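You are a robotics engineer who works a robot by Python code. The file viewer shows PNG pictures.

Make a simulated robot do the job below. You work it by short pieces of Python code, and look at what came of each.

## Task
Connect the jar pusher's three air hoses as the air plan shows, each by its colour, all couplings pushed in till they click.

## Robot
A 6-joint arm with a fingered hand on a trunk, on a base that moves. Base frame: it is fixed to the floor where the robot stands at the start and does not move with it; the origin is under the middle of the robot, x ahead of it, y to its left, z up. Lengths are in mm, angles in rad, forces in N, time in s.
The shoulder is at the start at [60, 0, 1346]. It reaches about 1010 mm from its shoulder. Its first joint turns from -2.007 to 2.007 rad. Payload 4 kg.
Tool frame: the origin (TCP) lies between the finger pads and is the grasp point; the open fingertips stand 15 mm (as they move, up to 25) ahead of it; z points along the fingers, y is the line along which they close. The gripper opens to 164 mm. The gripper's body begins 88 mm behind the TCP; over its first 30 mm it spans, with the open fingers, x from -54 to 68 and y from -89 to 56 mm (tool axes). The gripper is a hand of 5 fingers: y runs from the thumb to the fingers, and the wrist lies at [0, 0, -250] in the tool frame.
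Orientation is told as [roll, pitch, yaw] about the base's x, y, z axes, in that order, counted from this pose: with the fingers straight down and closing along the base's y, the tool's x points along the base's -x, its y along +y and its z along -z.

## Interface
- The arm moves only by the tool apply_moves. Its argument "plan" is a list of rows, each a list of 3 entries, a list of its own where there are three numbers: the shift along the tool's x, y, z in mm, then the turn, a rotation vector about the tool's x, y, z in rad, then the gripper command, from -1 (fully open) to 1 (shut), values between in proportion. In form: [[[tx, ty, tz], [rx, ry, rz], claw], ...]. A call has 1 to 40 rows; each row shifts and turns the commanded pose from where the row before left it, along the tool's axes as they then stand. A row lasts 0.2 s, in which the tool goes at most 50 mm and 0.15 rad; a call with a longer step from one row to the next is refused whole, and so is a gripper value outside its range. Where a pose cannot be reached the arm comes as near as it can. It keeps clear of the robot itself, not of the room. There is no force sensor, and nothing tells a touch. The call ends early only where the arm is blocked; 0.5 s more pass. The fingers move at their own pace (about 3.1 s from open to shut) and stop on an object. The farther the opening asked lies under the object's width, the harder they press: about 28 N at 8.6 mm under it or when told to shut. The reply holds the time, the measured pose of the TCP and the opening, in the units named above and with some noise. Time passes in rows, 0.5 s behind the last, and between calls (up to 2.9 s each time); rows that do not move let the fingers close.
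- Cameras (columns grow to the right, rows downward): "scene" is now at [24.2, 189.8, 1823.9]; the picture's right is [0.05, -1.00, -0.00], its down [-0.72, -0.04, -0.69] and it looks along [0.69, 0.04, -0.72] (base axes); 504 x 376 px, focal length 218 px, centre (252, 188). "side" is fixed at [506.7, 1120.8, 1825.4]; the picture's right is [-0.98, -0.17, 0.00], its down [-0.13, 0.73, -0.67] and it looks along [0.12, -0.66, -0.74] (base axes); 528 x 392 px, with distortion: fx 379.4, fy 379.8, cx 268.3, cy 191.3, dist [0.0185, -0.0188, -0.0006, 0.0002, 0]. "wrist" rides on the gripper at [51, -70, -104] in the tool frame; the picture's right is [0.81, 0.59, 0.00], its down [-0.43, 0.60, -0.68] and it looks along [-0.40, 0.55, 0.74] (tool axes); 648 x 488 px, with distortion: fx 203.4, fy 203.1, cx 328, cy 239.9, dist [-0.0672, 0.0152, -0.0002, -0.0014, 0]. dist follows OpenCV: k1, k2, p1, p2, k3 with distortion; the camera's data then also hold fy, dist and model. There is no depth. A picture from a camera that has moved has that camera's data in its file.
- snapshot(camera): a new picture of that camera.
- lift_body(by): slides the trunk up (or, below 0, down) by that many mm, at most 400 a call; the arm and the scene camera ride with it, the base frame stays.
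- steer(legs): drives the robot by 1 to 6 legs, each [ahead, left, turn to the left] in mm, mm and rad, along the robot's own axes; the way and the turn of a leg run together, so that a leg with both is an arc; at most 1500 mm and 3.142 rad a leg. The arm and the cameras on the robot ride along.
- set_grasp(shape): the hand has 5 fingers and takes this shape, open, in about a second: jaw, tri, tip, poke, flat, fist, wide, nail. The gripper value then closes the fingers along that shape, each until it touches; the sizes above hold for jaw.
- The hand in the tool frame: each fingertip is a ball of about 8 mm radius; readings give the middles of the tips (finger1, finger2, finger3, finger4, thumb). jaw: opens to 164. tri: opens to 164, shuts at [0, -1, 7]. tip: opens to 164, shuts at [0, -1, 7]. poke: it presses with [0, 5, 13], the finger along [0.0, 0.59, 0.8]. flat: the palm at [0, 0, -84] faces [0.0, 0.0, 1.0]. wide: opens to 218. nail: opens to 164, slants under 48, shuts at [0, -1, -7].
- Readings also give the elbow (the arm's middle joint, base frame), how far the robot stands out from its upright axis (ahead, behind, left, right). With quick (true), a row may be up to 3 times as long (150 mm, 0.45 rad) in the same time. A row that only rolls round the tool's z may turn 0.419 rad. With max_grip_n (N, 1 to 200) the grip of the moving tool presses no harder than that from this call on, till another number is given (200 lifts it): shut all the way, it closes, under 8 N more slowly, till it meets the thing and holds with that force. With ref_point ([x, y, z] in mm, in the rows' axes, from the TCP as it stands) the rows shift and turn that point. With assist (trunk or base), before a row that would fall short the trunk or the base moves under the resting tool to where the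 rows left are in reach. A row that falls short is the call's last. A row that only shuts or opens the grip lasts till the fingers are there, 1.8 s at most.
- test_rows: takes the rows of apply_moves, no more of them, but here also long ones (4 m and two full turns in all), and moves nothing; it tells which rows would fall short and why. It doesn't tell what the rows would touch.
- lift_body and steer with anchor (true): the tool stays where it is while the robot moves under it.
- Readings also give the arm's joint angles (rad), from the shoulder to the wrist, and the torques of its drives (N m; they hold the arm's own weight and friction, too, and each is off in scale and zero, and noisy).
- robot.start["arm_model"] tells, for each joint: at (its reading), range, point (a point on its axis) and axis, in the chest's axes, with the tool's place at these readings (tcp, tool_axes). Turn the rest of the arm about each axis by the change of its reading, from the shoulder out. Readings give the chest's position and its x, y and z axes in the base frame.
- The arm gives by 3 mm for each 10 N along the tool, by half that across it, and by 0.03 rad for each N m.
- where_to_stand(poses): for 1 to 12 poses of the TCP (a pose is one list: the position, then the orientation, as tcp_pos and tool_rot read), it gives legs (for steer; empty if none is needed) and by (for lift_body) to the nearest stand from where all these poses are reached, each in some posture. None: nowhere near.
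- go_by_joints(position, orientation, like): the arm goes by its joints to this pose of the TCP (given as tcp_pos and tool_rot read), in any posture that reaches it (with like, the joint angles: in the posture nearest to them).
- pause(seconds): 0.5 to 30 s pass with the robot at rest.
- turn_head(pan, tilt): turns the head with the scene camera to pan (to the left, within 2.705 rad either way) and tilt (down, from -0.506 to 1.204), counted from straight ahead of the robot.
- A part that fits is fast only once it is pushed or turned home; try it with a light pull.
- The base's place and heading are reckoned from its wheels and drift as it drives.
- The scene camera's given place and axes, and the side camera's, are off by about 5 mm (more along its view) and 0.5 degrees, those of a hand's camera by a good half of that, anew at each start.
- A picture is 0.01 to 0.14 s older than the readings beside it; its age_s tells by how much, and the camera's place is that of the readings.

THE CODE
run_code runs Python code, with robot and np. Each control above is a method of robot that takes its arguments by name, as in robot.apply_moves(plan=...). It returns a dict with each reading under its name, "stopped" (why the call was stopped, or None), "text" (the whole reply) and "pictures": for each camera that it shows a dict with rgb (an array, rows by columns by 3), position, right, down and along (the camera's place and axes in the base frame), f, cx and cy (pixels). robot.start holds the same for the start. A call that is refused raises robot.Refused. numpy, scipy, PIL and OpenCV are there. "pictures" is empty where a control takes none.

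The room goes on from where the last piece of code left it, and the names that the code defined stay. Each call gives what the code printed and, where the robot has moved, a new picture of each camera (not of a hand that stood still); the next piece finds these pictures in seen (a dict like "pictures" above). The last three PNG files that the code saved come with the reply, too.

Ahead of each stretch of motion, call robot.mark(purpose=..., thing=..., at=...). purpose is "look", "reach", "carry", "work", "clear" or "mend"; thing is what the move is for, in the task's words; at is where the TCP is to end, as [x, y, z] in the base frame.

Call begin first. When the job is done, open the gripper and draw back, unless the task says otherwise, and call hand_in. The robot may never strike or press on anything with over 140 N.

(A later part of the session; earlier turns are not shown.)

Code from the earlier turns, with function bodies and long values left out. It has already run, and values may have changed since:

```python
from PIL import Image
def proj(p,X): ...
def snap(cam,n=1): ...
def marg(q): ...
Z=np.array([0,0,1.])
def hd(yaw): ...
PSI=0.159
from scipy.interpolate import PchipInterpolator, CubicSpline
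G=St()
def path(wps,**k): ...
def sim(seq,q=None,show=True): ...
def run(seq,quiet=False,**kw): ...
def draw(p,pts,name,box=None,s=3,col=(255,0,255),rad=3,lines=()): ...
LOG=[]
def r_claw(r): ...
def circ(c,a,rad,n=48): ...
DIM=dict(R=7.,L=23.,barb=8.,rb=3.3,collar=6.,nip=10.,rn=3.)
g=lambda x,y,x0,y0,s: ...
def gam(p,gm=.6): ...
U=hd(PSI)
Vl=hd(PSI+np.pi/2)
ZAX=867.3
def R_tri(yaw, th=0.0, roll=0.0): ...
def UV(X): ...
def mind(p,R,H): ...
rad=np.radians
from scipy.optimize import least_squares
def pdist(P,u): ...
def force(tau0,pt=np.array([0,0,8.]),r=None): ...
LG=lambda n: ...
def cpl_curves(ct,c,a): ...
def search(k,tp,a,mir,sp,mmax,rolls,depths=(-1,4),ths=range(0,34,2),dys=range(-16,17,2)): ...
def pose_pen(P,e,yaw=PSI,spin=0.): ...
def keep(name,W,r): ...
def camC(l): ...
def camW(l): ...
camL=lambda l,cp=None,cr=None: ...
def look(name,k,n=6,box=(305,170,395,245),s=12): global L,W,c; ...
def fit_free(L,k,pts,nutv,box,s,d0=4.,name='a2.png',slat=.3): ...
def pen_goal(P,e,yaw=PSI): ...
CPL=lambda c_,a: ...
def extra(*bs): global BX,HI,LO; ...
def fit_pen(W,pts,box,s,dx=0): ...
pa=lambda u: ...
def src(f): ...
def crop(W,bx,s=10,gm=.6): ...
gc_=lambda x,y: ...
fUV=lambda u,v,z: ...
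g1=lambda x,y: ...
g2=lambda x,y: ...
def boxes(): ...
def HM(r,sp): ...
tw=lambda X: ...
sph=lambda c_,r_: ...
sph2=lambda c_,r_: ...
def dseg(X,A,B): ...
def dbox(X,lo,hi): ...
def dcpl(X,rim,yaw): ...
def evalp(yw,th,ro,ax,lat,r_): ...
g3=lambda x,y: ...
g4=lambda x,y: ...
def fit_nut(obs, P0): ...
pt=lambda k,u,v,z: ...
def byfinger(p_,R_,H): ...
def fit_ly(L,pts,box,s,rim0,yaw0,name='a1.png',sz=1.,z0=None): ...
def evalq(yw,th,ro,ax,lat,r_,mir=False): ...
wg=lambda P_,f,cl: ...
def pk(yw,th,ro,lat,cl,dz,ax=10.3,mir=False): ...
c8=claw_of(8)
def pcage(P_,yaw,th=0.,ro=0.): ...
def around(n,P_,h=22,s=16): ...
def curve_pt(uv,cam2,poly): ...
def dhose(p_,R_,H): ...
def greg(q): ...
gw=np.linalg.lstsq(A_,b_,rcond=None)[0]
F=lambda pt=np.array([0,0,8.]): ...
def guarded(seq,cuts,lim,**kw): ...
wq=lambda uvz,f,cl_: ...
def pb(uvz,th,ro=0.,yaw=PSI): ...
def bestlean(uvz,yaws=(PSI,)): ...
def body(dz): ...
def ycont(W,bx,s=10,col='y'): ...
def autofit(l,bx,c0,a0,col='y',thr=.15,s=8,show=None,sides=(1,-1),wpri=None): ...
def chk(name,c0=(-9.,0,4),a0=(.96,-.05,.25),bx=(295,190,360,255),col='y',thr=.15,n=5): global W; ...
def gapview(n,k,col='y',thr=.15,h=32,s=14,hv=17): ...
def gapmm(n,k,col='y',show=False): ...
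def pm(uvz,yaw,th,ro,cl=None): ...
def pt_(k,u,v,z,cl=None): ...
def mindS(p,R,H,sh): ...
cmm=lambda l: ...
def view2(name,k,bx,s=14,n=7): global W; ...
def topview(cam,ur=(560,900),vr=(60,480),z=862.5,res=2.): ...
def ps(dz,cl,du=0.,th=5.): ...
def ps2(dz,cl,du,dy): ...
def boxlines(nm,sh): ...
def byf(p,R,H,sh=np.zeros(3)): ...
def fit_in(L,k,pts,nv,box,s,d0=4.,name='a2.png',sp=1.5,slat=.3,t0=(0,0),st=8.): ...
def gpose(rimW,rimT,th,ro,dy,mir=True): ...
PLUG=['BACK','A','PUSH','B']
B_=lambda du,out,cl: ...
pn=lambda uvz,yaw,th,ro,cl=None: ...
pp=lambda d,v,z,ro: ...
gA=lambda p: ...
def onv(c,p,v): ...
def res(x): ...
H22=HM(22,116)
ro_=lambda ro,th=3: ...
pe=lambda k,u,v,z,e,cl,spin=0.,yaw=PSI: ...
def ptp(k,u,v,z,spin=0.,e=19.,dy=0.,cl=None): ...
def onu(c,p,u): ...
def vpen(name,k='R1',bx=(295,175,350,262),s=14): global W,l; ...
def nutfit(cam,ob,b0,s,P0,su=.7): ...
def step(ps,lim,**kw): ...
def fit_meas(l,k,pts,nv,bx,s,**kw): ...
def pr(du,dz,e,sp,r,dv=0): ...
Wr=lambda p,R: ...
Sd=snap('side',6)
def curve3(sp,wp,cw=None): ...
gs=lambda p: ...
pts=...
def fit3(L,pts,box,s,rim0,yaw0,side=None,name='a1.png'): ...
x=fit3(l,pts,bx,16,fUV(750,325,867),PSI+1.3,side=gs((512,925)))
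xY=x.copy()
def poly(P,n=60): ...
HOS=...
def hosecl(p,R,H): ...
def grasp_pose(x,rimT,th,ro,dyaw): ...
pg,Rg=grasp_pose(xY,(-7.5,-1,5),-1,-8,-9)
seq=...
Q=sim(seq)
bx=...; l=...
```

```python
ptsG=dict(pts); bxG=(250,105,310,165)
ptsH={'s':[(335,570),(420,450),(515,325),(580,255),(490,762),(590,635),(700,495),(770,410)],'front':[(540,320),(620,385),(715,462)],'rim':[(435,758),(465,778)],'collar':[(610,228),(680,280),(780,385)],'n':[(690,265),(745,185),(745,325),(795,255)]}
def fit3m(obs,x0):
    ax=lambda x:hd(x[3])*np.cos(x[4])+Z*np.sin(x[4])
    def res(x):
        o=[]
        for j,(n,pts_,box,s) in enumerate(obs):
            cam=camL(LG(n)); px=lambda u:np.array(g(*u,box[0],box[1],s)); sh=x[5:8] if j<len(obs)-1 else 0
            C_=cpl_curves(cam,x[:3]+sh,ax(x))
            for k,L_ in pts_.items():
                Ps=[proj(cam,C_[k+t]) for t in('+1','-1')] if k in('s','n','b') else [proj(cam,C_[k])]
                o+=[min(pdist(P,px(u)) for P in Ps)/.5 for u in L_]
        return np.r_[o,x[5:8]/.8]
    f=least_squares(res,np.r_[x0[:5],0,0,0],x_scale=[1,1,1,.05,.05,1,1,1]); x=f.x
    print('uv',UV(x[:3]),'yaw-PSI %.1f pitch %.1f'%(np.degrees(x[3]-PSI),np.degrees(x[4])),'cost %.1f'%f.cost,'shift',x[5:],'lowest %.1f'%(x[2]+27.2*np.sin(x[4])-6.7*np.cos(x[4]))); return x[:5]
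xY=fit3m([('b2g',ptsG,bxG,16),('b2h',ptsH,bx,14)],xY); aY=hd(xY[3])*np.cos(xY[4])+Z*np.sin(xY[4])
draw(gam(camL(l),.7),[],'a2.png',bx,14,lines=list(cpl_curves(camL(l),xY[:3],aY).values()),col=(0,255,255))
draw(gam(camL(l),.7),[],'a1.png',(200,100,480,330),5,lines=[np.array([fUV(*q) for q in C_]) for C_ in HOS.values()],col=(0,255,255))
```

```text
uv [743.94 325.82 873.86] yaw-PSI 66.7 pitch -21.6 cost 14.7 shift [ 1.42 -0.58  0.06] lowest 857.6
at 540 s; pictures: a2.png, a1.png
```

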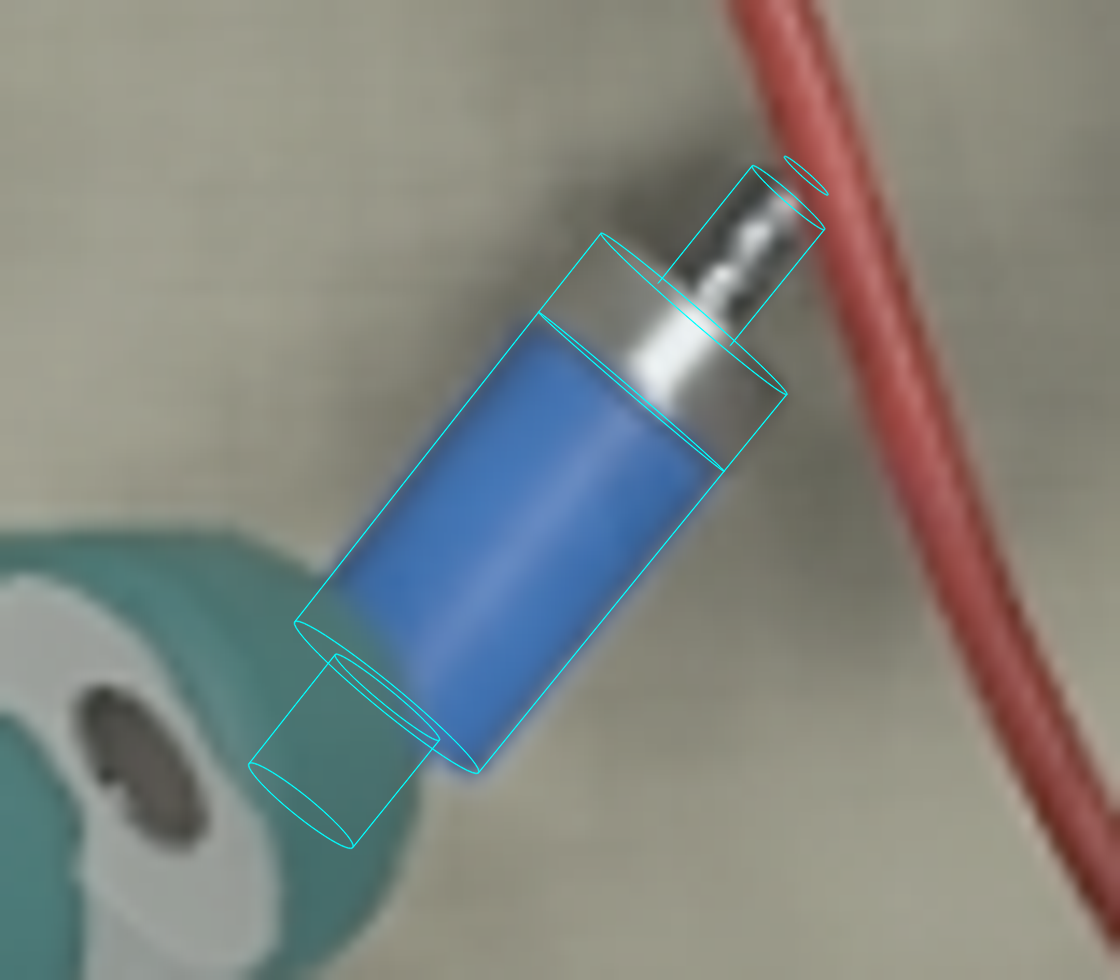

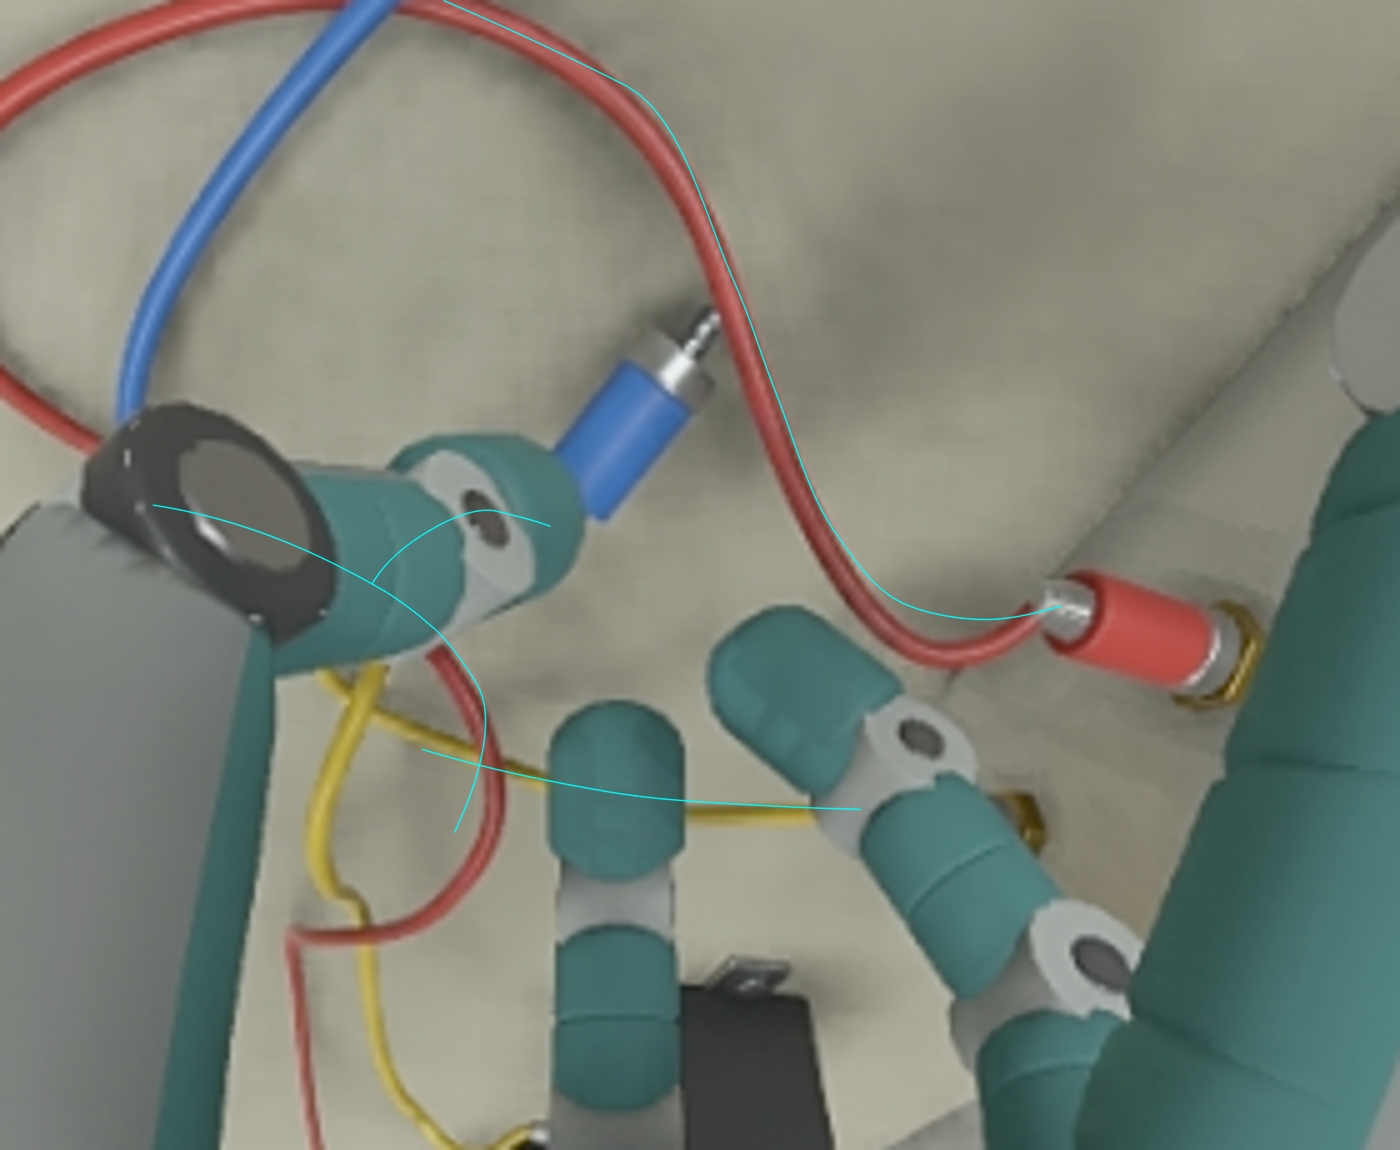

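```python
def gY(dz=0.,cl=None,th=-5,ro=-6,dyw=-8,sh=np.zeros(3)):
    R=R_tri(xY[3]+rad(dyw),rad(th),rad(ro)); m=xY[:3]+8.3*aY
    return m-R@np.array([0,-.6,4.3])+dz*Z+sh,R,(G.claw if cl is None else cl)
seq=path([gY(22,r_claw(20.5),th=-3,ro=-8,sh=-2*U-1*Vl),gY(.5,r_claw(20.5))],v=10,w=.06,ramp=2)
print([hosecl(p,R,HM(20.5,118))['redA'][1] for p,R,c in seq],byf(seq[-1][0]+3*Z,seq[-1][1],HM(20.5,118)))
run(seq); print(F())
W=snap('wrist',1); W=snap('wrist',6); keep('b2i',W,G.r); l=LOG[-1]
Image.fromarray(gam(W,.7)['rgb']).resize((1296,976),Image.BICUBIC).save('a3.png')
bx=(285,180,365,250); Image.fromarray(crop(W,bx,14,.7)).save('a1.png')
draw(gam(camL(l),.7),[],'a2.png',bx,14,lines=list(cpl_curves(camL(l),xY[:3],aY).values()),col=(0,255,255))
```

```text
[13.0, 9.5, 5.5, 1.5, -3.7, -7.2, -8.7] {'f1': np.float64(6.489742896258122), 'f2': np.float64(4.271620885799734), 'f3': np.float64(6.360498036307376), 'f4': np.float64(25.944628695557526), 'th': np.float64(1.439637248888289)}
t 542.3 p [687.2 449.5 880.3] err [2.1 2.2 4.7] rot err mrad [-2.6 -3.1 -4.8] open 25.6
 tips [[112.9, -35.7, -11.2], [11.8, 16.0, 6.7], [-12.8, 17.0, 7.4], [-110.6, -35.9, -8.3], [-0.1, -21.2, 6.1]]
 q [-0.74, 0.59, 0.0, 2.044, -0.255, 0.553, 1.356] tau [0.03, -19.49, 0.76, -4.57, -0.15, -0.16, -0.16]
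[ 0.26 -0.1  -1.58]
at 542 s; pictures: scene, wrist, side, a3.png, a1.png, a2.png
```

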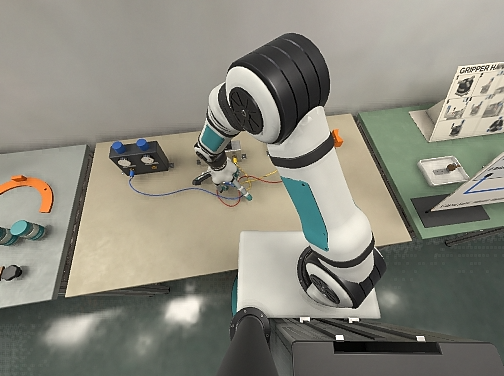

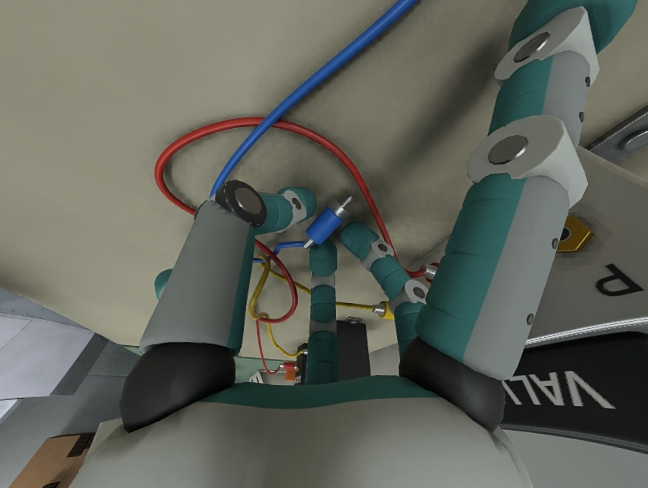

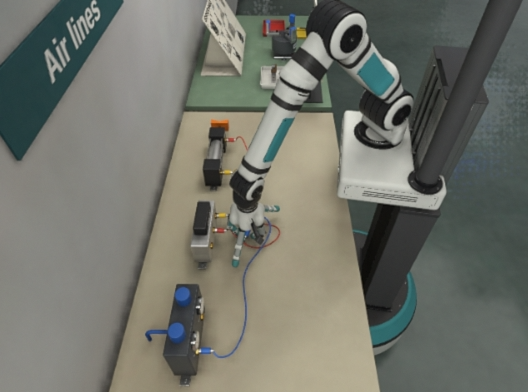

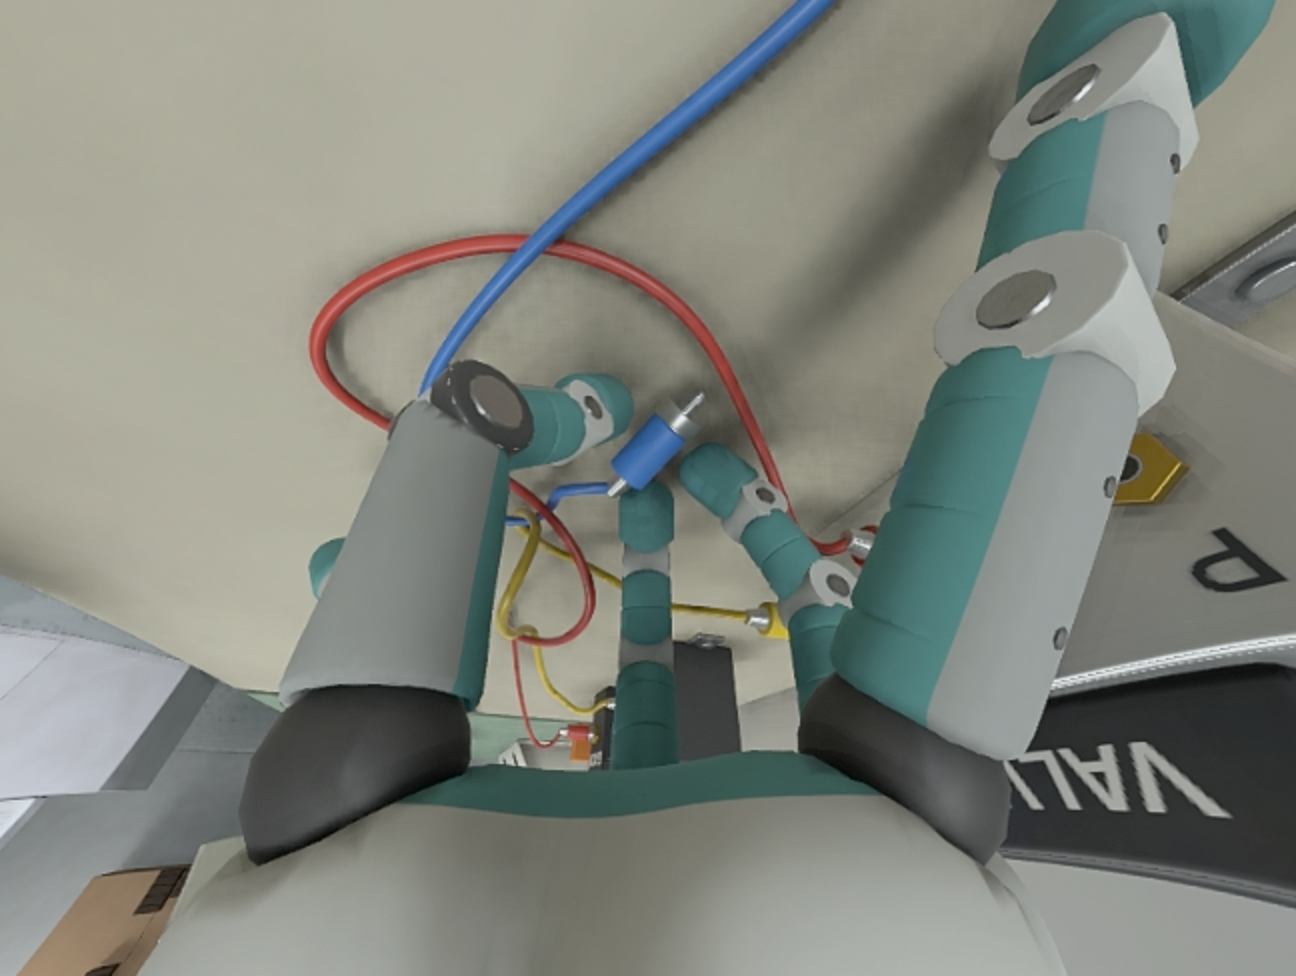

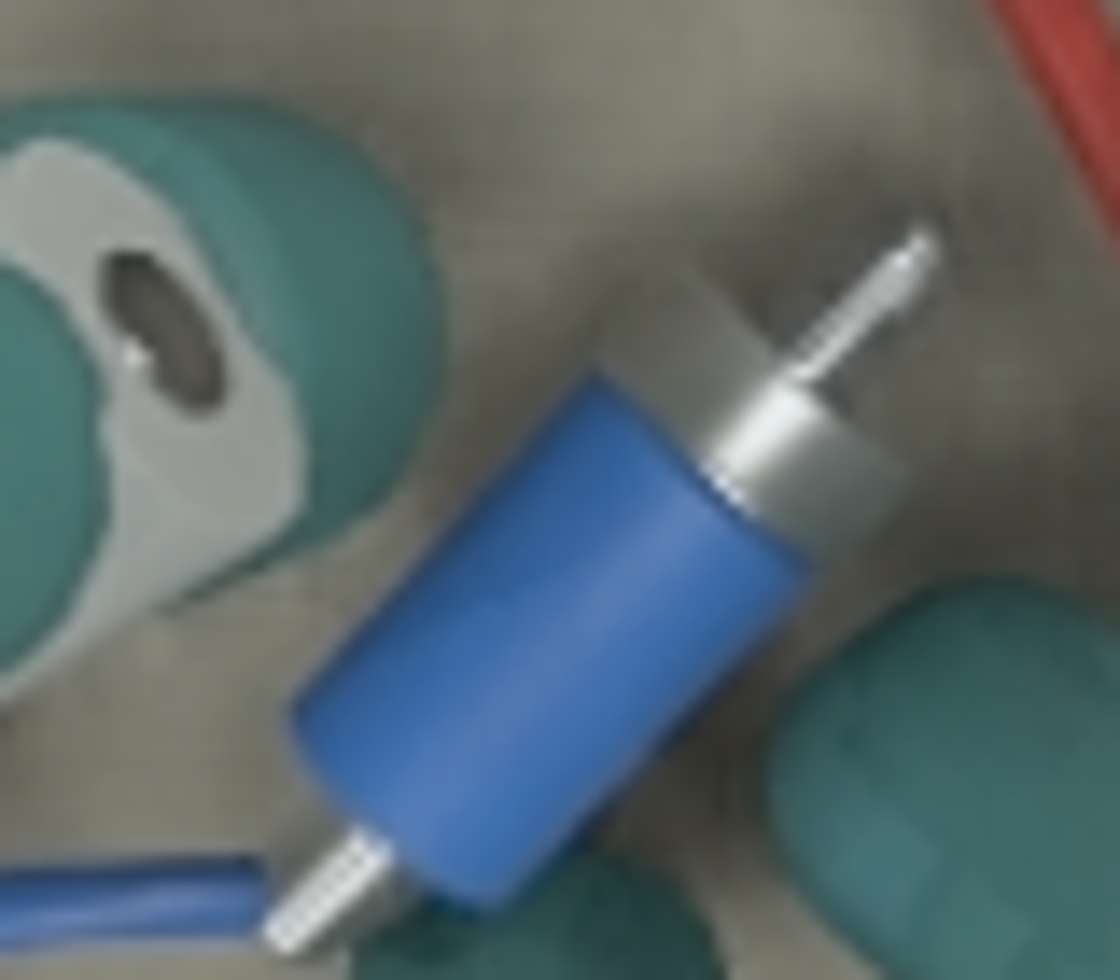

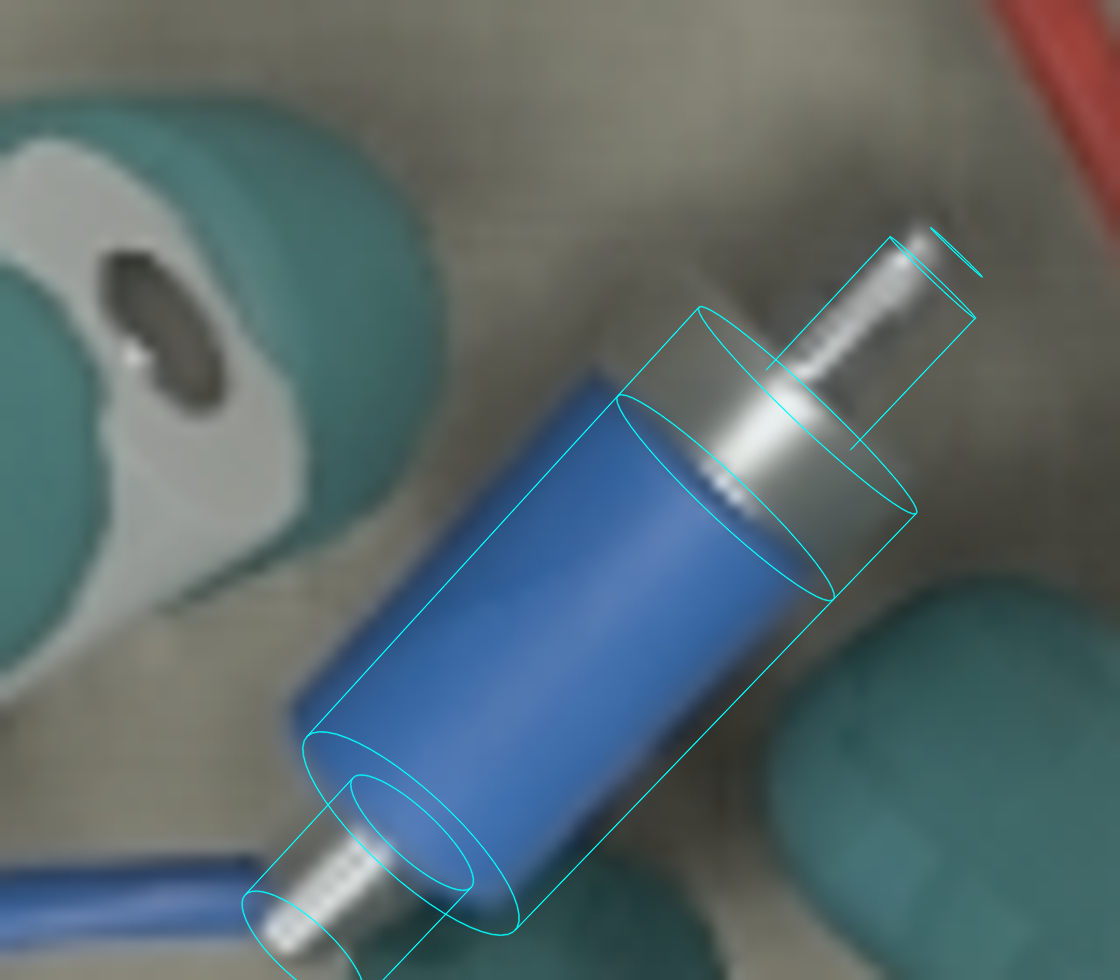

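```python
sh=G.Rc@np.array([-.5,-.8,0.])
sq=[gY(-.8,r_claw(19),sh=sh*.6),gY(-1.8,r_claw(17),sh=sh),gY(-2.2,r_claw(15),sh=sh),gY(-2.2,c8,sh=sh),gY(-2.2,c8,sh=sh)]
run(sq,max_grip_n=16); print(F())
c_,a_,wd,f,im1=chk('b2j',c0=(-8.,-1,2.5),a0=(.96,0,.28),col='b',thr=.1,bx=(295,190,365,255))
Image.fromarray(im1).save('a1.png'); Image.fromarray(crop(W,(285,180,365,250),14,.7)).save('a2.png')
```

```text
t 544.5 p [685.8 448.5 877.3] err [1.6 1.4 4.4] rot err mrad [ 4.1 -2.7 -6.1] open 15.3
 tips [[98.9, -31.8, -1.4], [6.2, 5.7, 3.3], [-6.3, 4.8, 3.6], [-95.4, -30.7, 3.7], [-0.1, -6.6, 1.7]]
 q [-0.738, 0.593, 0.0, 2.049, -0.251, 0.541, 1.351] tau [1.33, -19.39, 0.67, -3.4, -0.09, 0.27, -0.25]
[-0.64 -1.73 -1.45]
b2j rim [  7.61  -3.21 -15.9 ] pitch 39.5 yaw -6.6 world [ 35.93 -40.2 ] F [-0.64 -1.73 -1.45] open 15.3
at 544 s; pictures: scene, wrist, side, a1.png, a2.png
```

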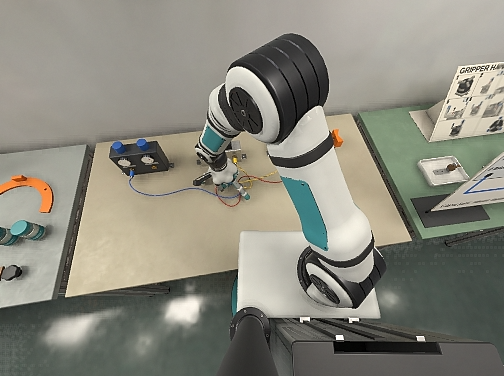

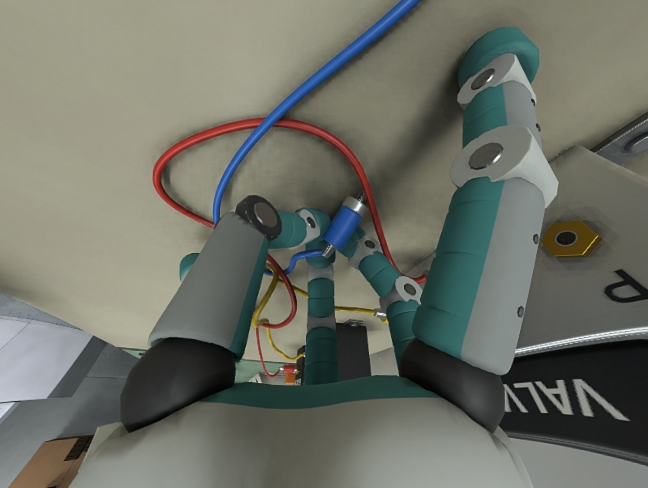

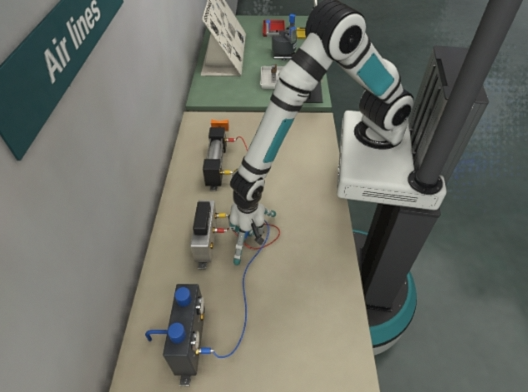

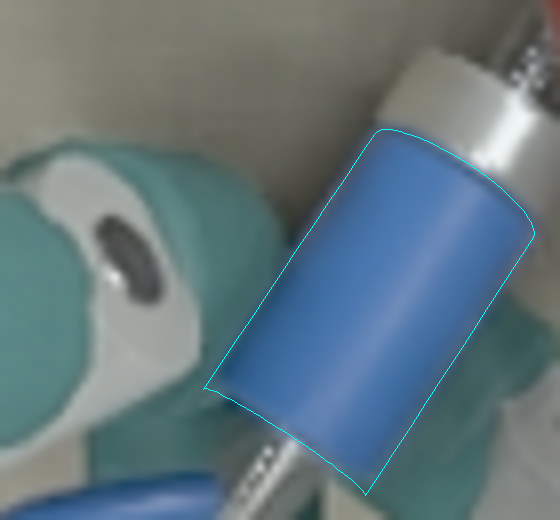

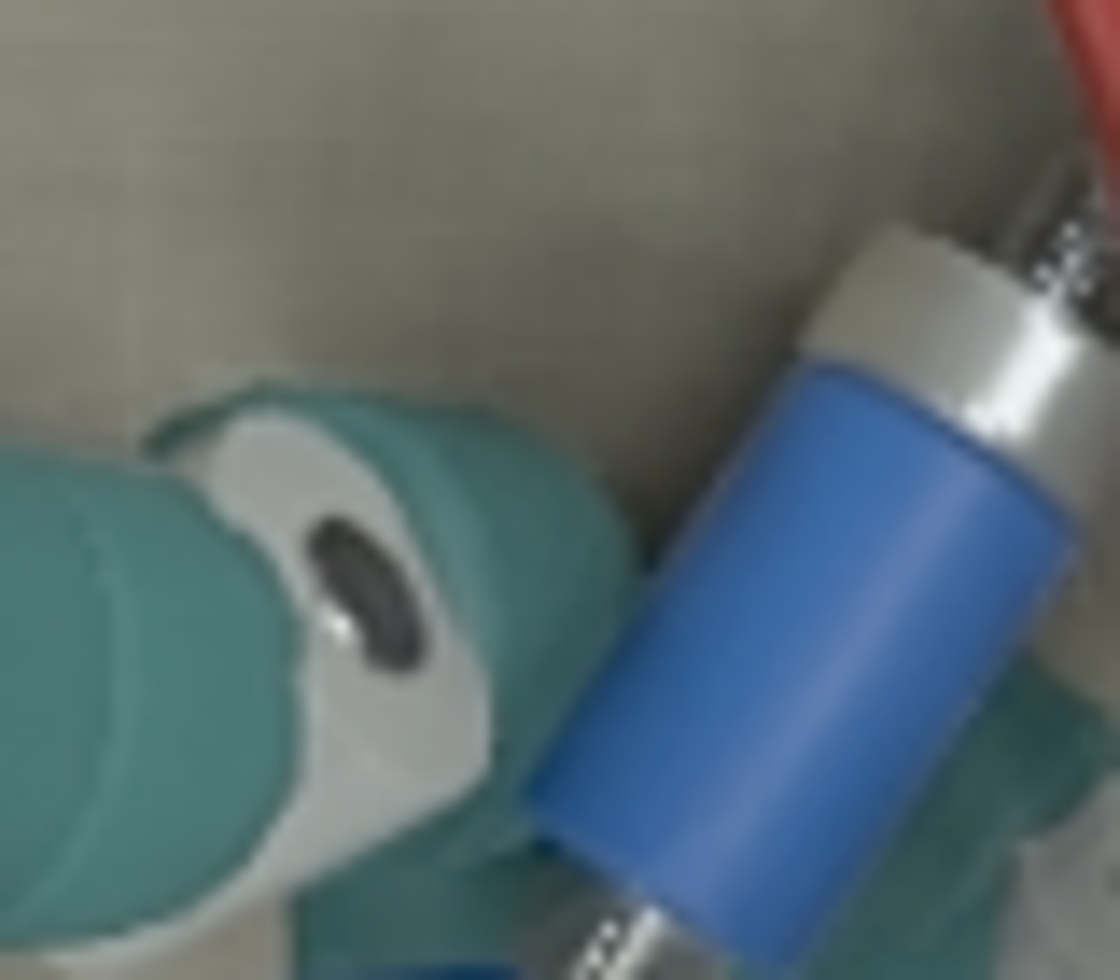

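```python
run([gY(-1.8,r_claw(r),sh=sh) for r in (12,15,18,21,24)]); print(F())
W=snap('wrist',1); W=snap('wrist',6); keep('b2k',W,G.r); l=LOG[-1]
Image.fromarray(gam(W,.7)['rgb']).resize((1296,976),Image.BICUBIC).save('a3.png')
bx=(295,175,385,255); Image.fromarray(crop(W,bx,14,.7)).save('a1.png')
```

```text
t 546.6 p [685.3 447.1 876.7] err [ 1.1 -0.   3.4] rot err mrad [-1.5 -0.3 -8.1] open 36.0
 tips [[112.3, -36.1, -11.2], [13.5, 21.2, 6.4], [-13.8, 19.4, 6.4], [-110.1, -35.2, -7.2], [0.5, -24.0, 6.9]]
 q [-0.738, 0.593, 0.0, 2.047, -0.255, 0.548, 1.356] tau [0.25, -19.61, 0.89, -5.28, 0.13, -0.76, -0.31]
[ 1.14  2.08 -3.2 ]
at 547 s; pictures: scene, wrist, side, a3.png, a1.png
```

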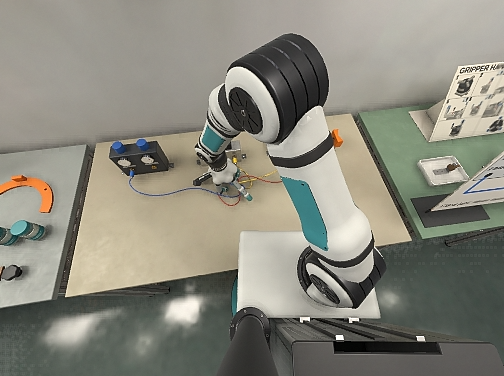

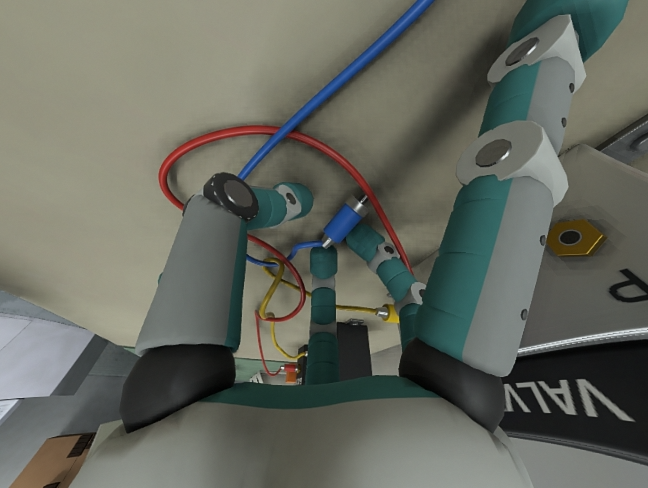

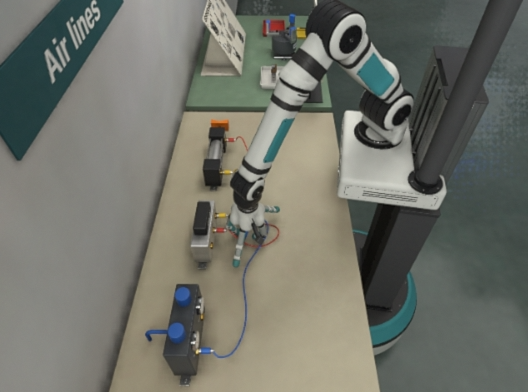

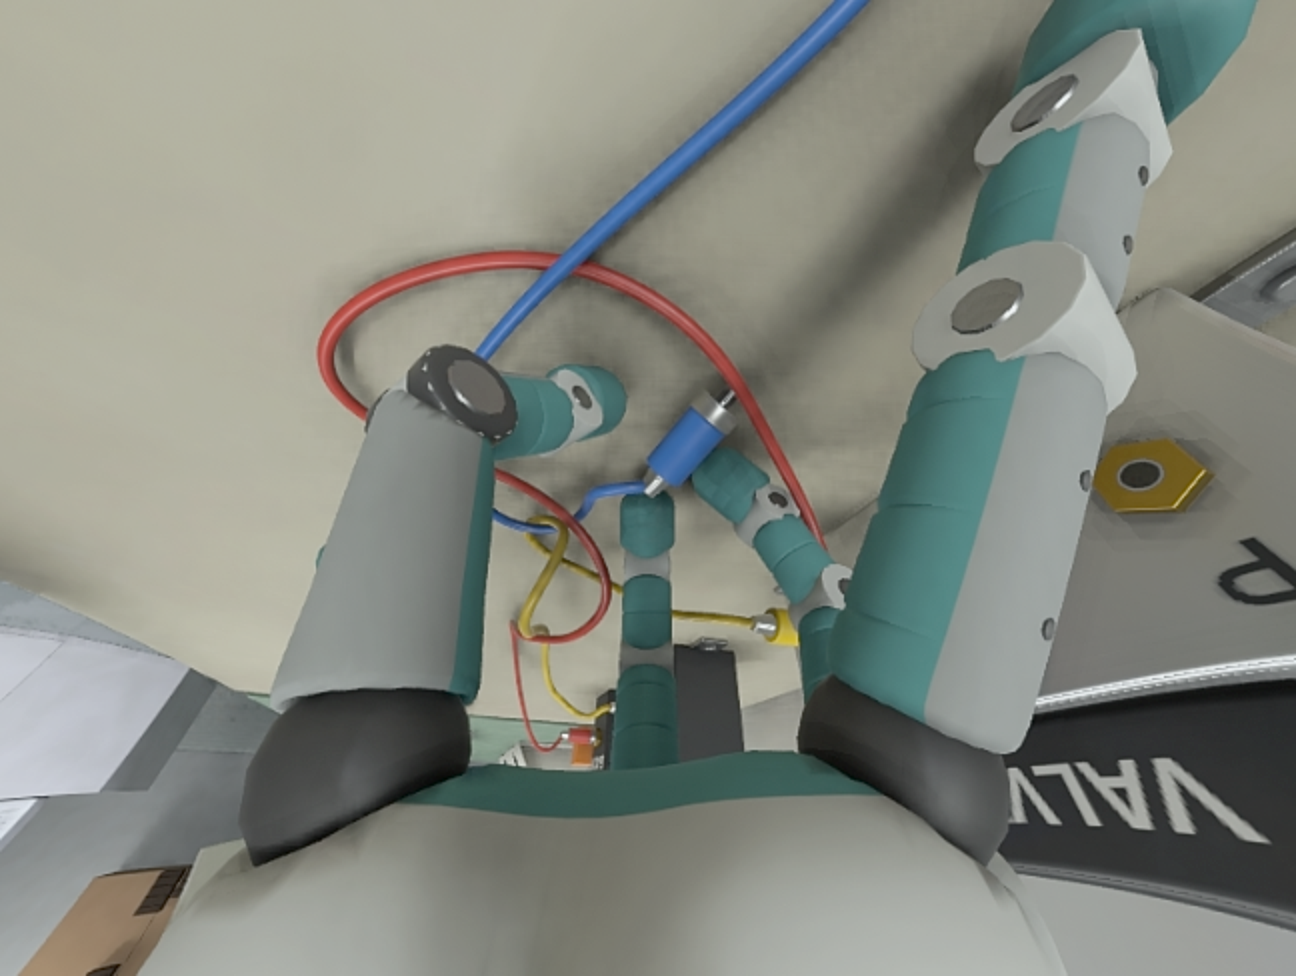

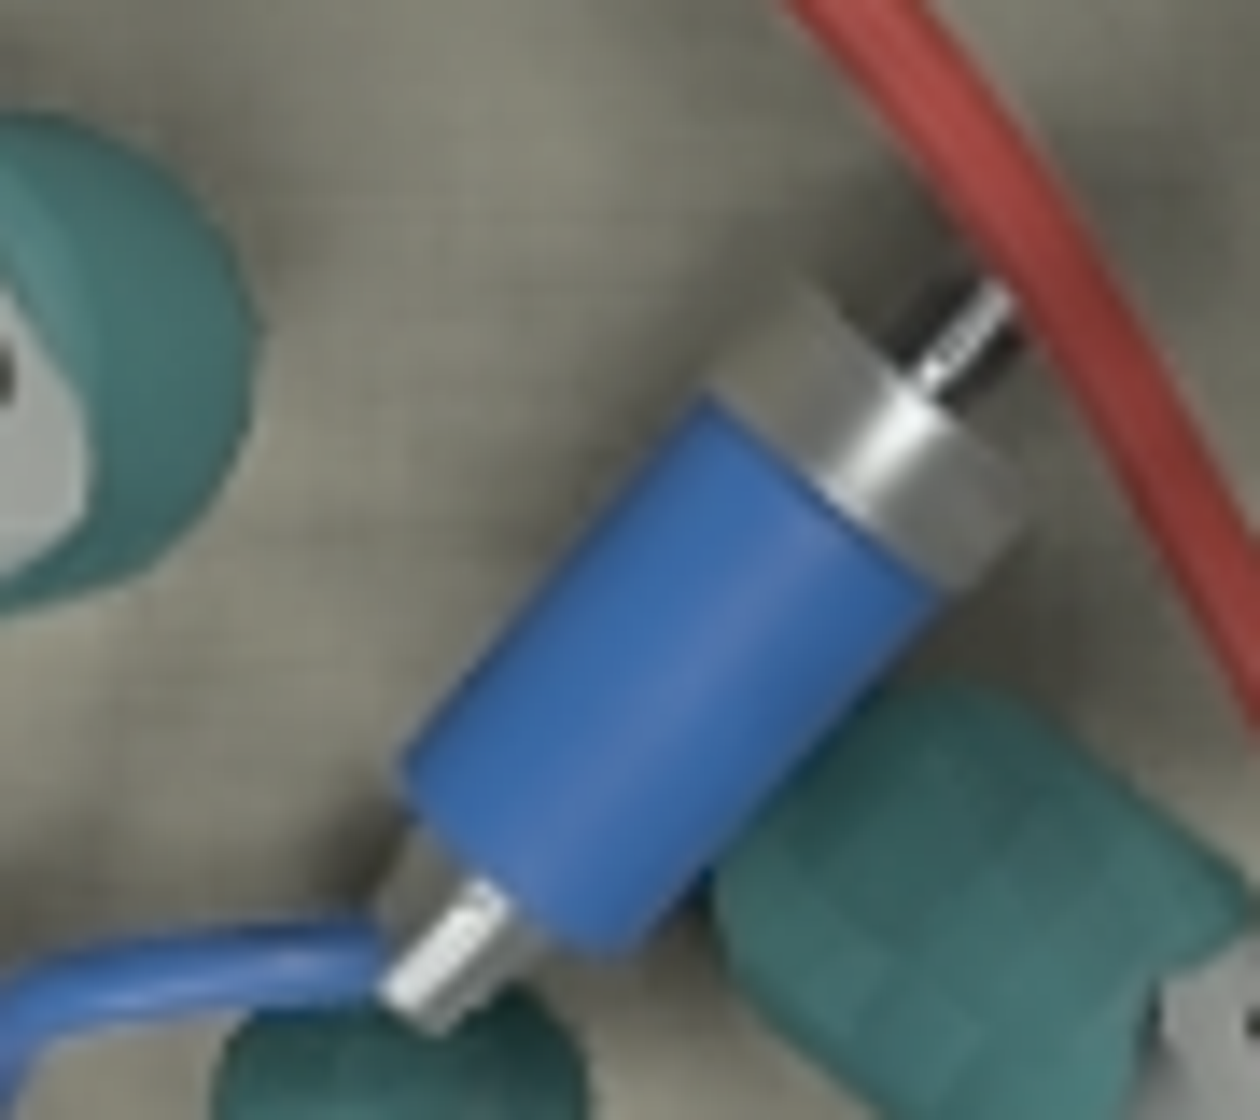

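```python
tau0=greg(G.q)@gw; wv=1/np.array([.7,.9,.6,.15,.15,.1])
for nm,pt in [('thumb',(0,-24,15)),('f2tip',(14,21,15)),('f2mid',(28,38,-22)),('f2kn',(35,48,-40)),('f1',(113,-36,-3)),('f4',(-110,-35,0)),('f4mid',(-85,-28,-40)),('f3mid',(-28,38,-22))]:
    f,r=force(tau0,np.array(pt,float)); print(nm,np.round(f,1),round(float(np.linalg.norm(r*wv)),2))
H24_=HM(24,118); print(byf(G.pc+3*Z,G.Rc,H24_),mind(G.pc+2*Z,G.Rc,H24_))
X=UV(G.pc+H24_[0]@G.Rc.T); ba=np.array([[842.8-36.7+9.5+s,350.5,901.5] for s in (-8,-4,0,5)]); d=np.linalg.norm(X[:,None]-ba,axis=2)-H24_[1][:,None]; i,j=np.unravel_index(d.argmin(),d.shape); print(H24_[2][i],X[i],d.min(0))
ptsK={'s':[(402,765),(500,640),(600,520),(695,400),(760,320),(640,945),(740,830),(850,710),(940,605),(1010,535)],'front':[(715,398),(820,490),(935,595)],'rim':[(405,800),(470,875),(560,940),(610,962)],'collar':[(810,290),(880,365),(960,435),(1015,500)]}
x=fit3(l,ptsK,bx,14,xY[:3]+10*hd(xY[3]),xY[3],name='a1.png'); print('lowest',x[2]+27.2*np.sin(x[4])-6.7*np.cos(x[4]), 'tool',G.Rc.T@(x[:3]-G.pc))
Sd=snap('side',6); Image.fromarray(crop(Sd,(200,185,300,275),14,.7)).save('a2.png')
```

```text
thumb [ 1.1  1.9 -3. ] 1.78
f2tip [ 1.2  2.2 -3.3] 0.8
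f2mid [ 1.7  2.5 -3.6] 0.98
f2kn [ 2.1  2.5 -3.7] 1.36
f1 [ 0.8  3.5 -2.8] 1.55
f4 [ 1.   0.8 -2.5] 1.89
f4mid [ 1.3  1.1 -2.8] 1.83
f3mid [ 1.2  2.1 -3.3] 0.72
{'f1': np.float64(4.149459272878744), 'f2': np.float64(2.04899704240745), 'f3': np.float64(4.494511755196868), 'f4': np.float64(23.60434507217815), 'th': np.float64(-1.2664959959278121)} (np.float64(-2.266495995927812), 'th/table')
f2 [795.62 341.62 908.98] [ 7.68 10.42 13.39 16.81]
uv [748.75 338.38 878.77] yaw-PSI 65.0 pitch -30.0 cost 12.2
lowest 859.3793768363305 tool [ 5.21 -0.11 -6.01]
at 547 s; pictures: a1.png, a2.png
```

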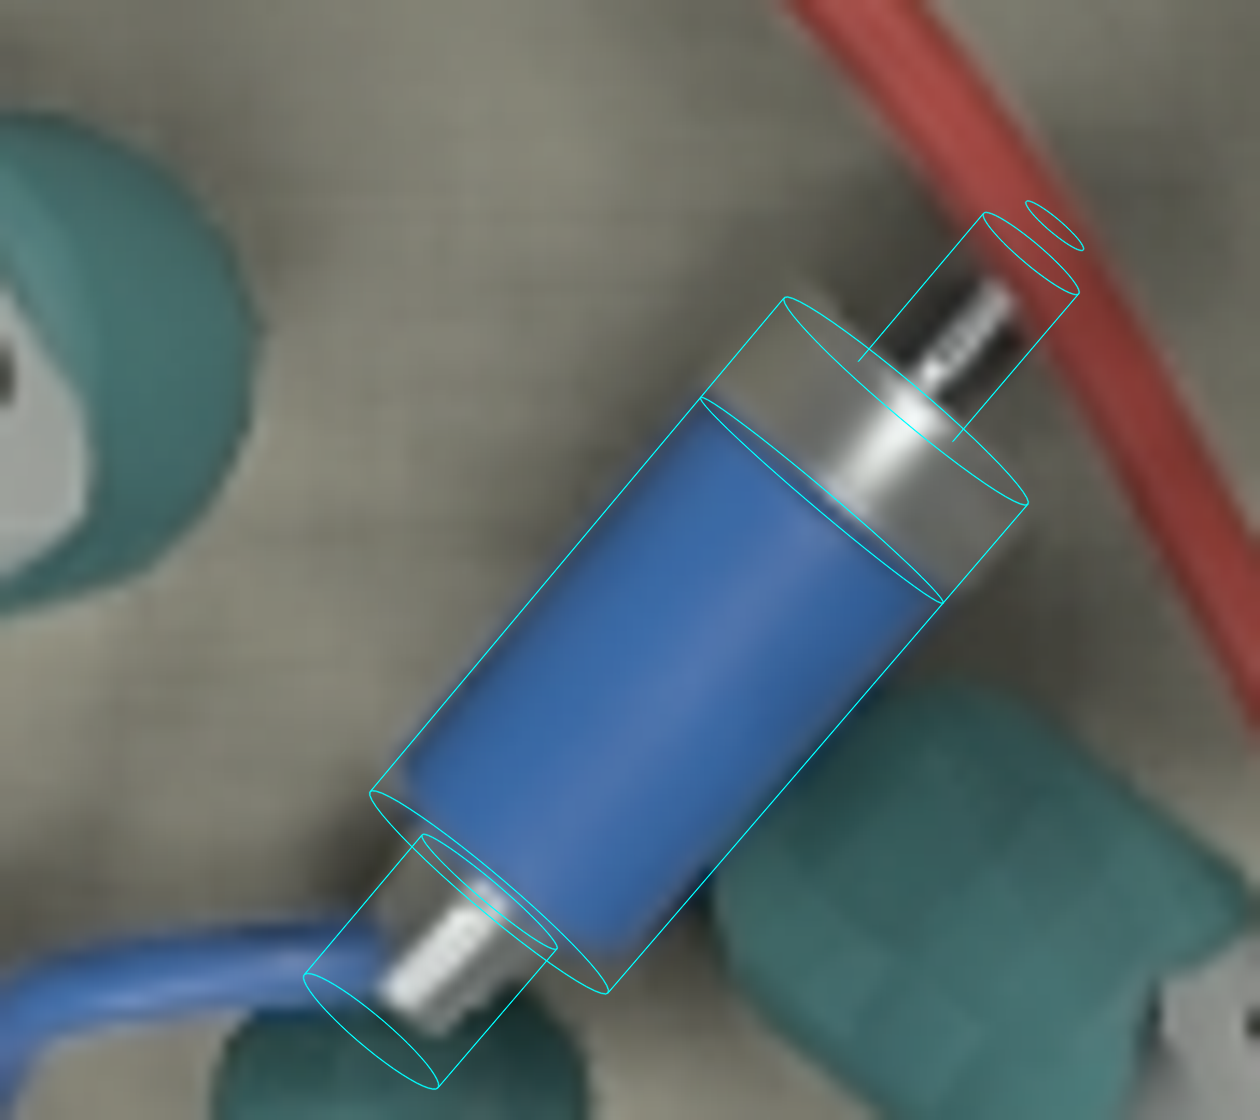

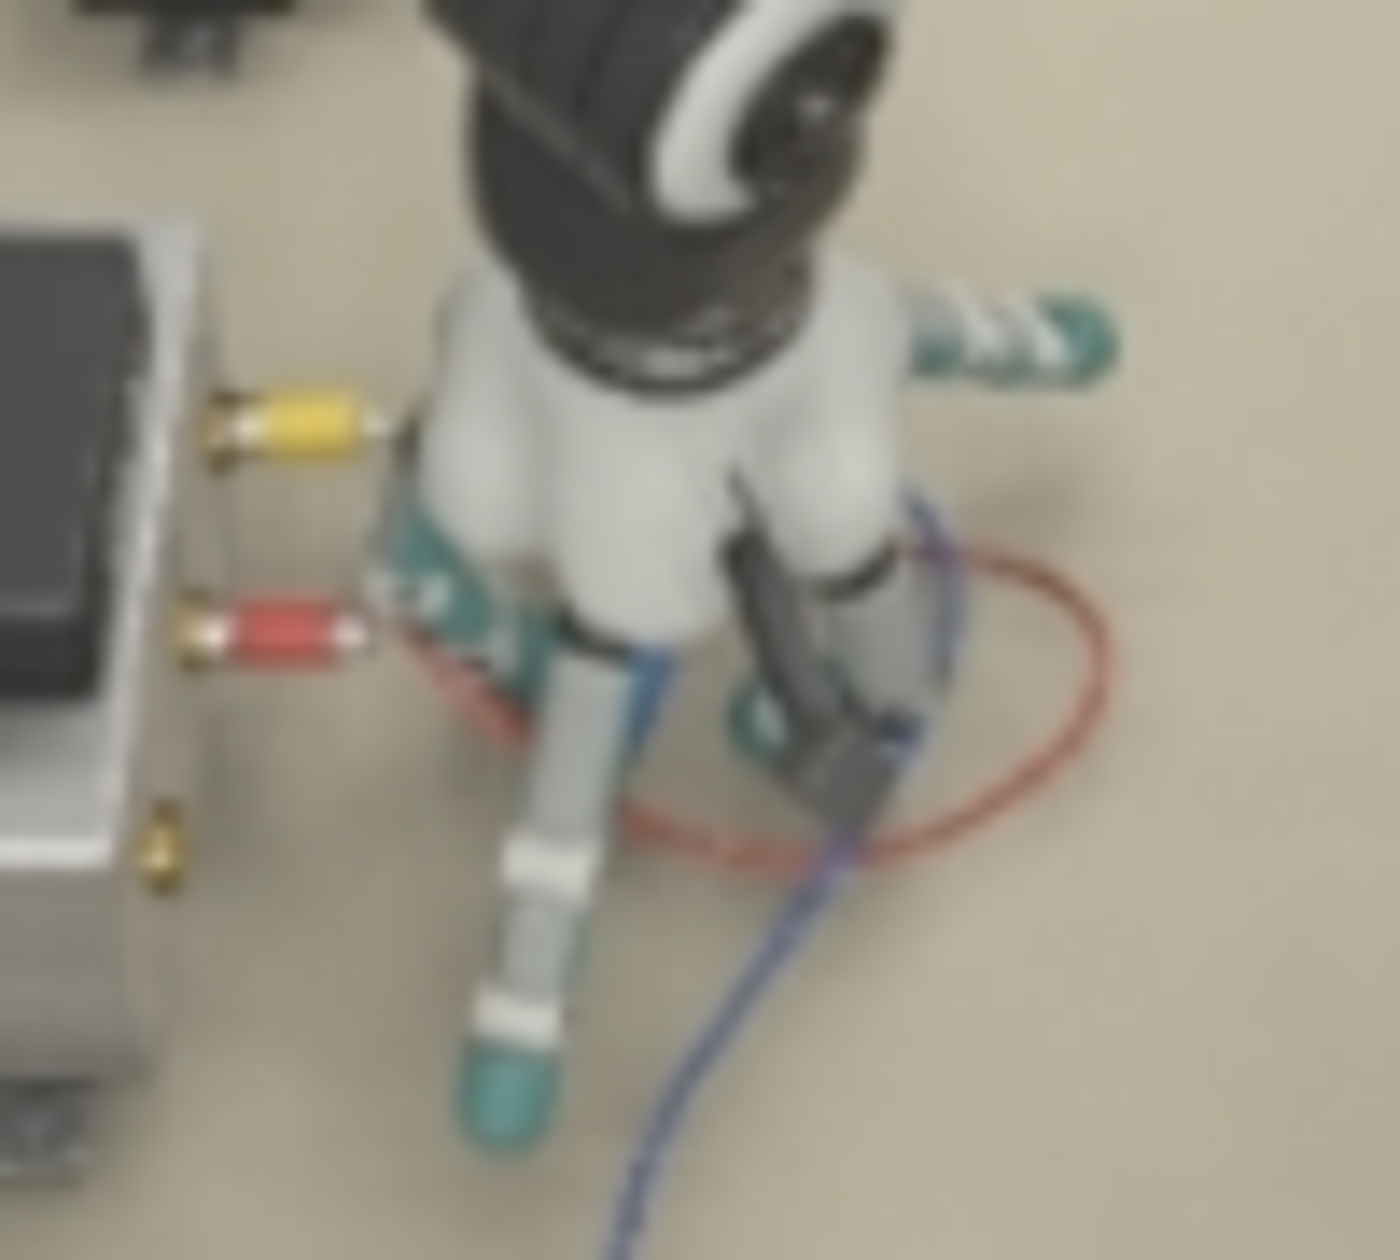

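```python
def vis_curves(cam,c,a):
    C=cpl_curves(cam,c,a)
    for k,s_ in (('rim',0),('front',DIM['L']),('collar',DIM['L']+DIM['collar'])):
        cc=c+s_*a; Q=circ(cc,a,DIM['R'],72); vis=((cam['position']-Q)*(Q-cc)).sum(1)>0
        i0=np.where(~vis)[0][0]; C[k]=np.roll(Q[:-1],-i0,0)[np.roll(vis[:-1],-i0)]
    return C
def fit4(L,pts,box,s,x0,zt=857.3,name='a1.png',sz=.7):
    cam=camL(L); px=lambda u:np.array(g(*u,box[0],box[1],s)); ax=lambda x:hd(x[3])*np.cos(x[4])+Z*np.sin(x[4])
    low=lambda x:min(x[2]+27.2*np.sin(x[4])-6.7*np.cos(x[4]),x[2]+34.1*np.sin(x[4])-2.6,x[2]-6.7*np.cos(x[4]))
    def res(x):
        C_=vis_curves(cam,x[:3],ax(x)); o=[]
        for k,L_ in pts.items():
            Ps=[proj(cam,C_[k+t]) for t in('+1','-1')] if k in('s','n','b') else [proj(cam,C_[k])]
            o+=[min(pdist(P,px(u)) for P in Ps)/.5 for u in L_]
        return np.r_[o,(low(x)-zt)/sz]
    f=least_squares(res,x0,x_scale=[1,1,1,.05,.05]); x=f.x; a=ax(x); at=L['Rc'].T@a
    print('uv',UV(x[:3]),'yaw-PSI %.1f pitch %.1f'%(np.degrees(x[3]-PSI),np.degrees(x[4])),'cost %.1f low %.1f'%(f.cost,low(x)),'tool rim',L['Rc'].T@(x[:3]-L['pc']),'pitch %.1f yaw %.1f'%(np.degrees(np.arctan2(at[2],abs(at[0]))),np.degrees(np.arcsin(at[1]))))
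    if name: draw(gam(cam,.7),[],name,box,s,lines=list(vis_curves(cam,x[:3],a).values()),col=(0,255,255))
    return x,a
xY,aY=fit4(l,ptsK,bx,14,np.r_[fUV(749,338,873),PSI+1.13,-.38])
```

```text
uv [750.86 335.83 874.33] yaw-PSI 69.2 pitch -23.1 cost 6.5 low 857.5 tool rim [ 4.54  2.54 -1.18] pitch 17.4 yaw -12.0
at 547 s; pictures: a1.png
```

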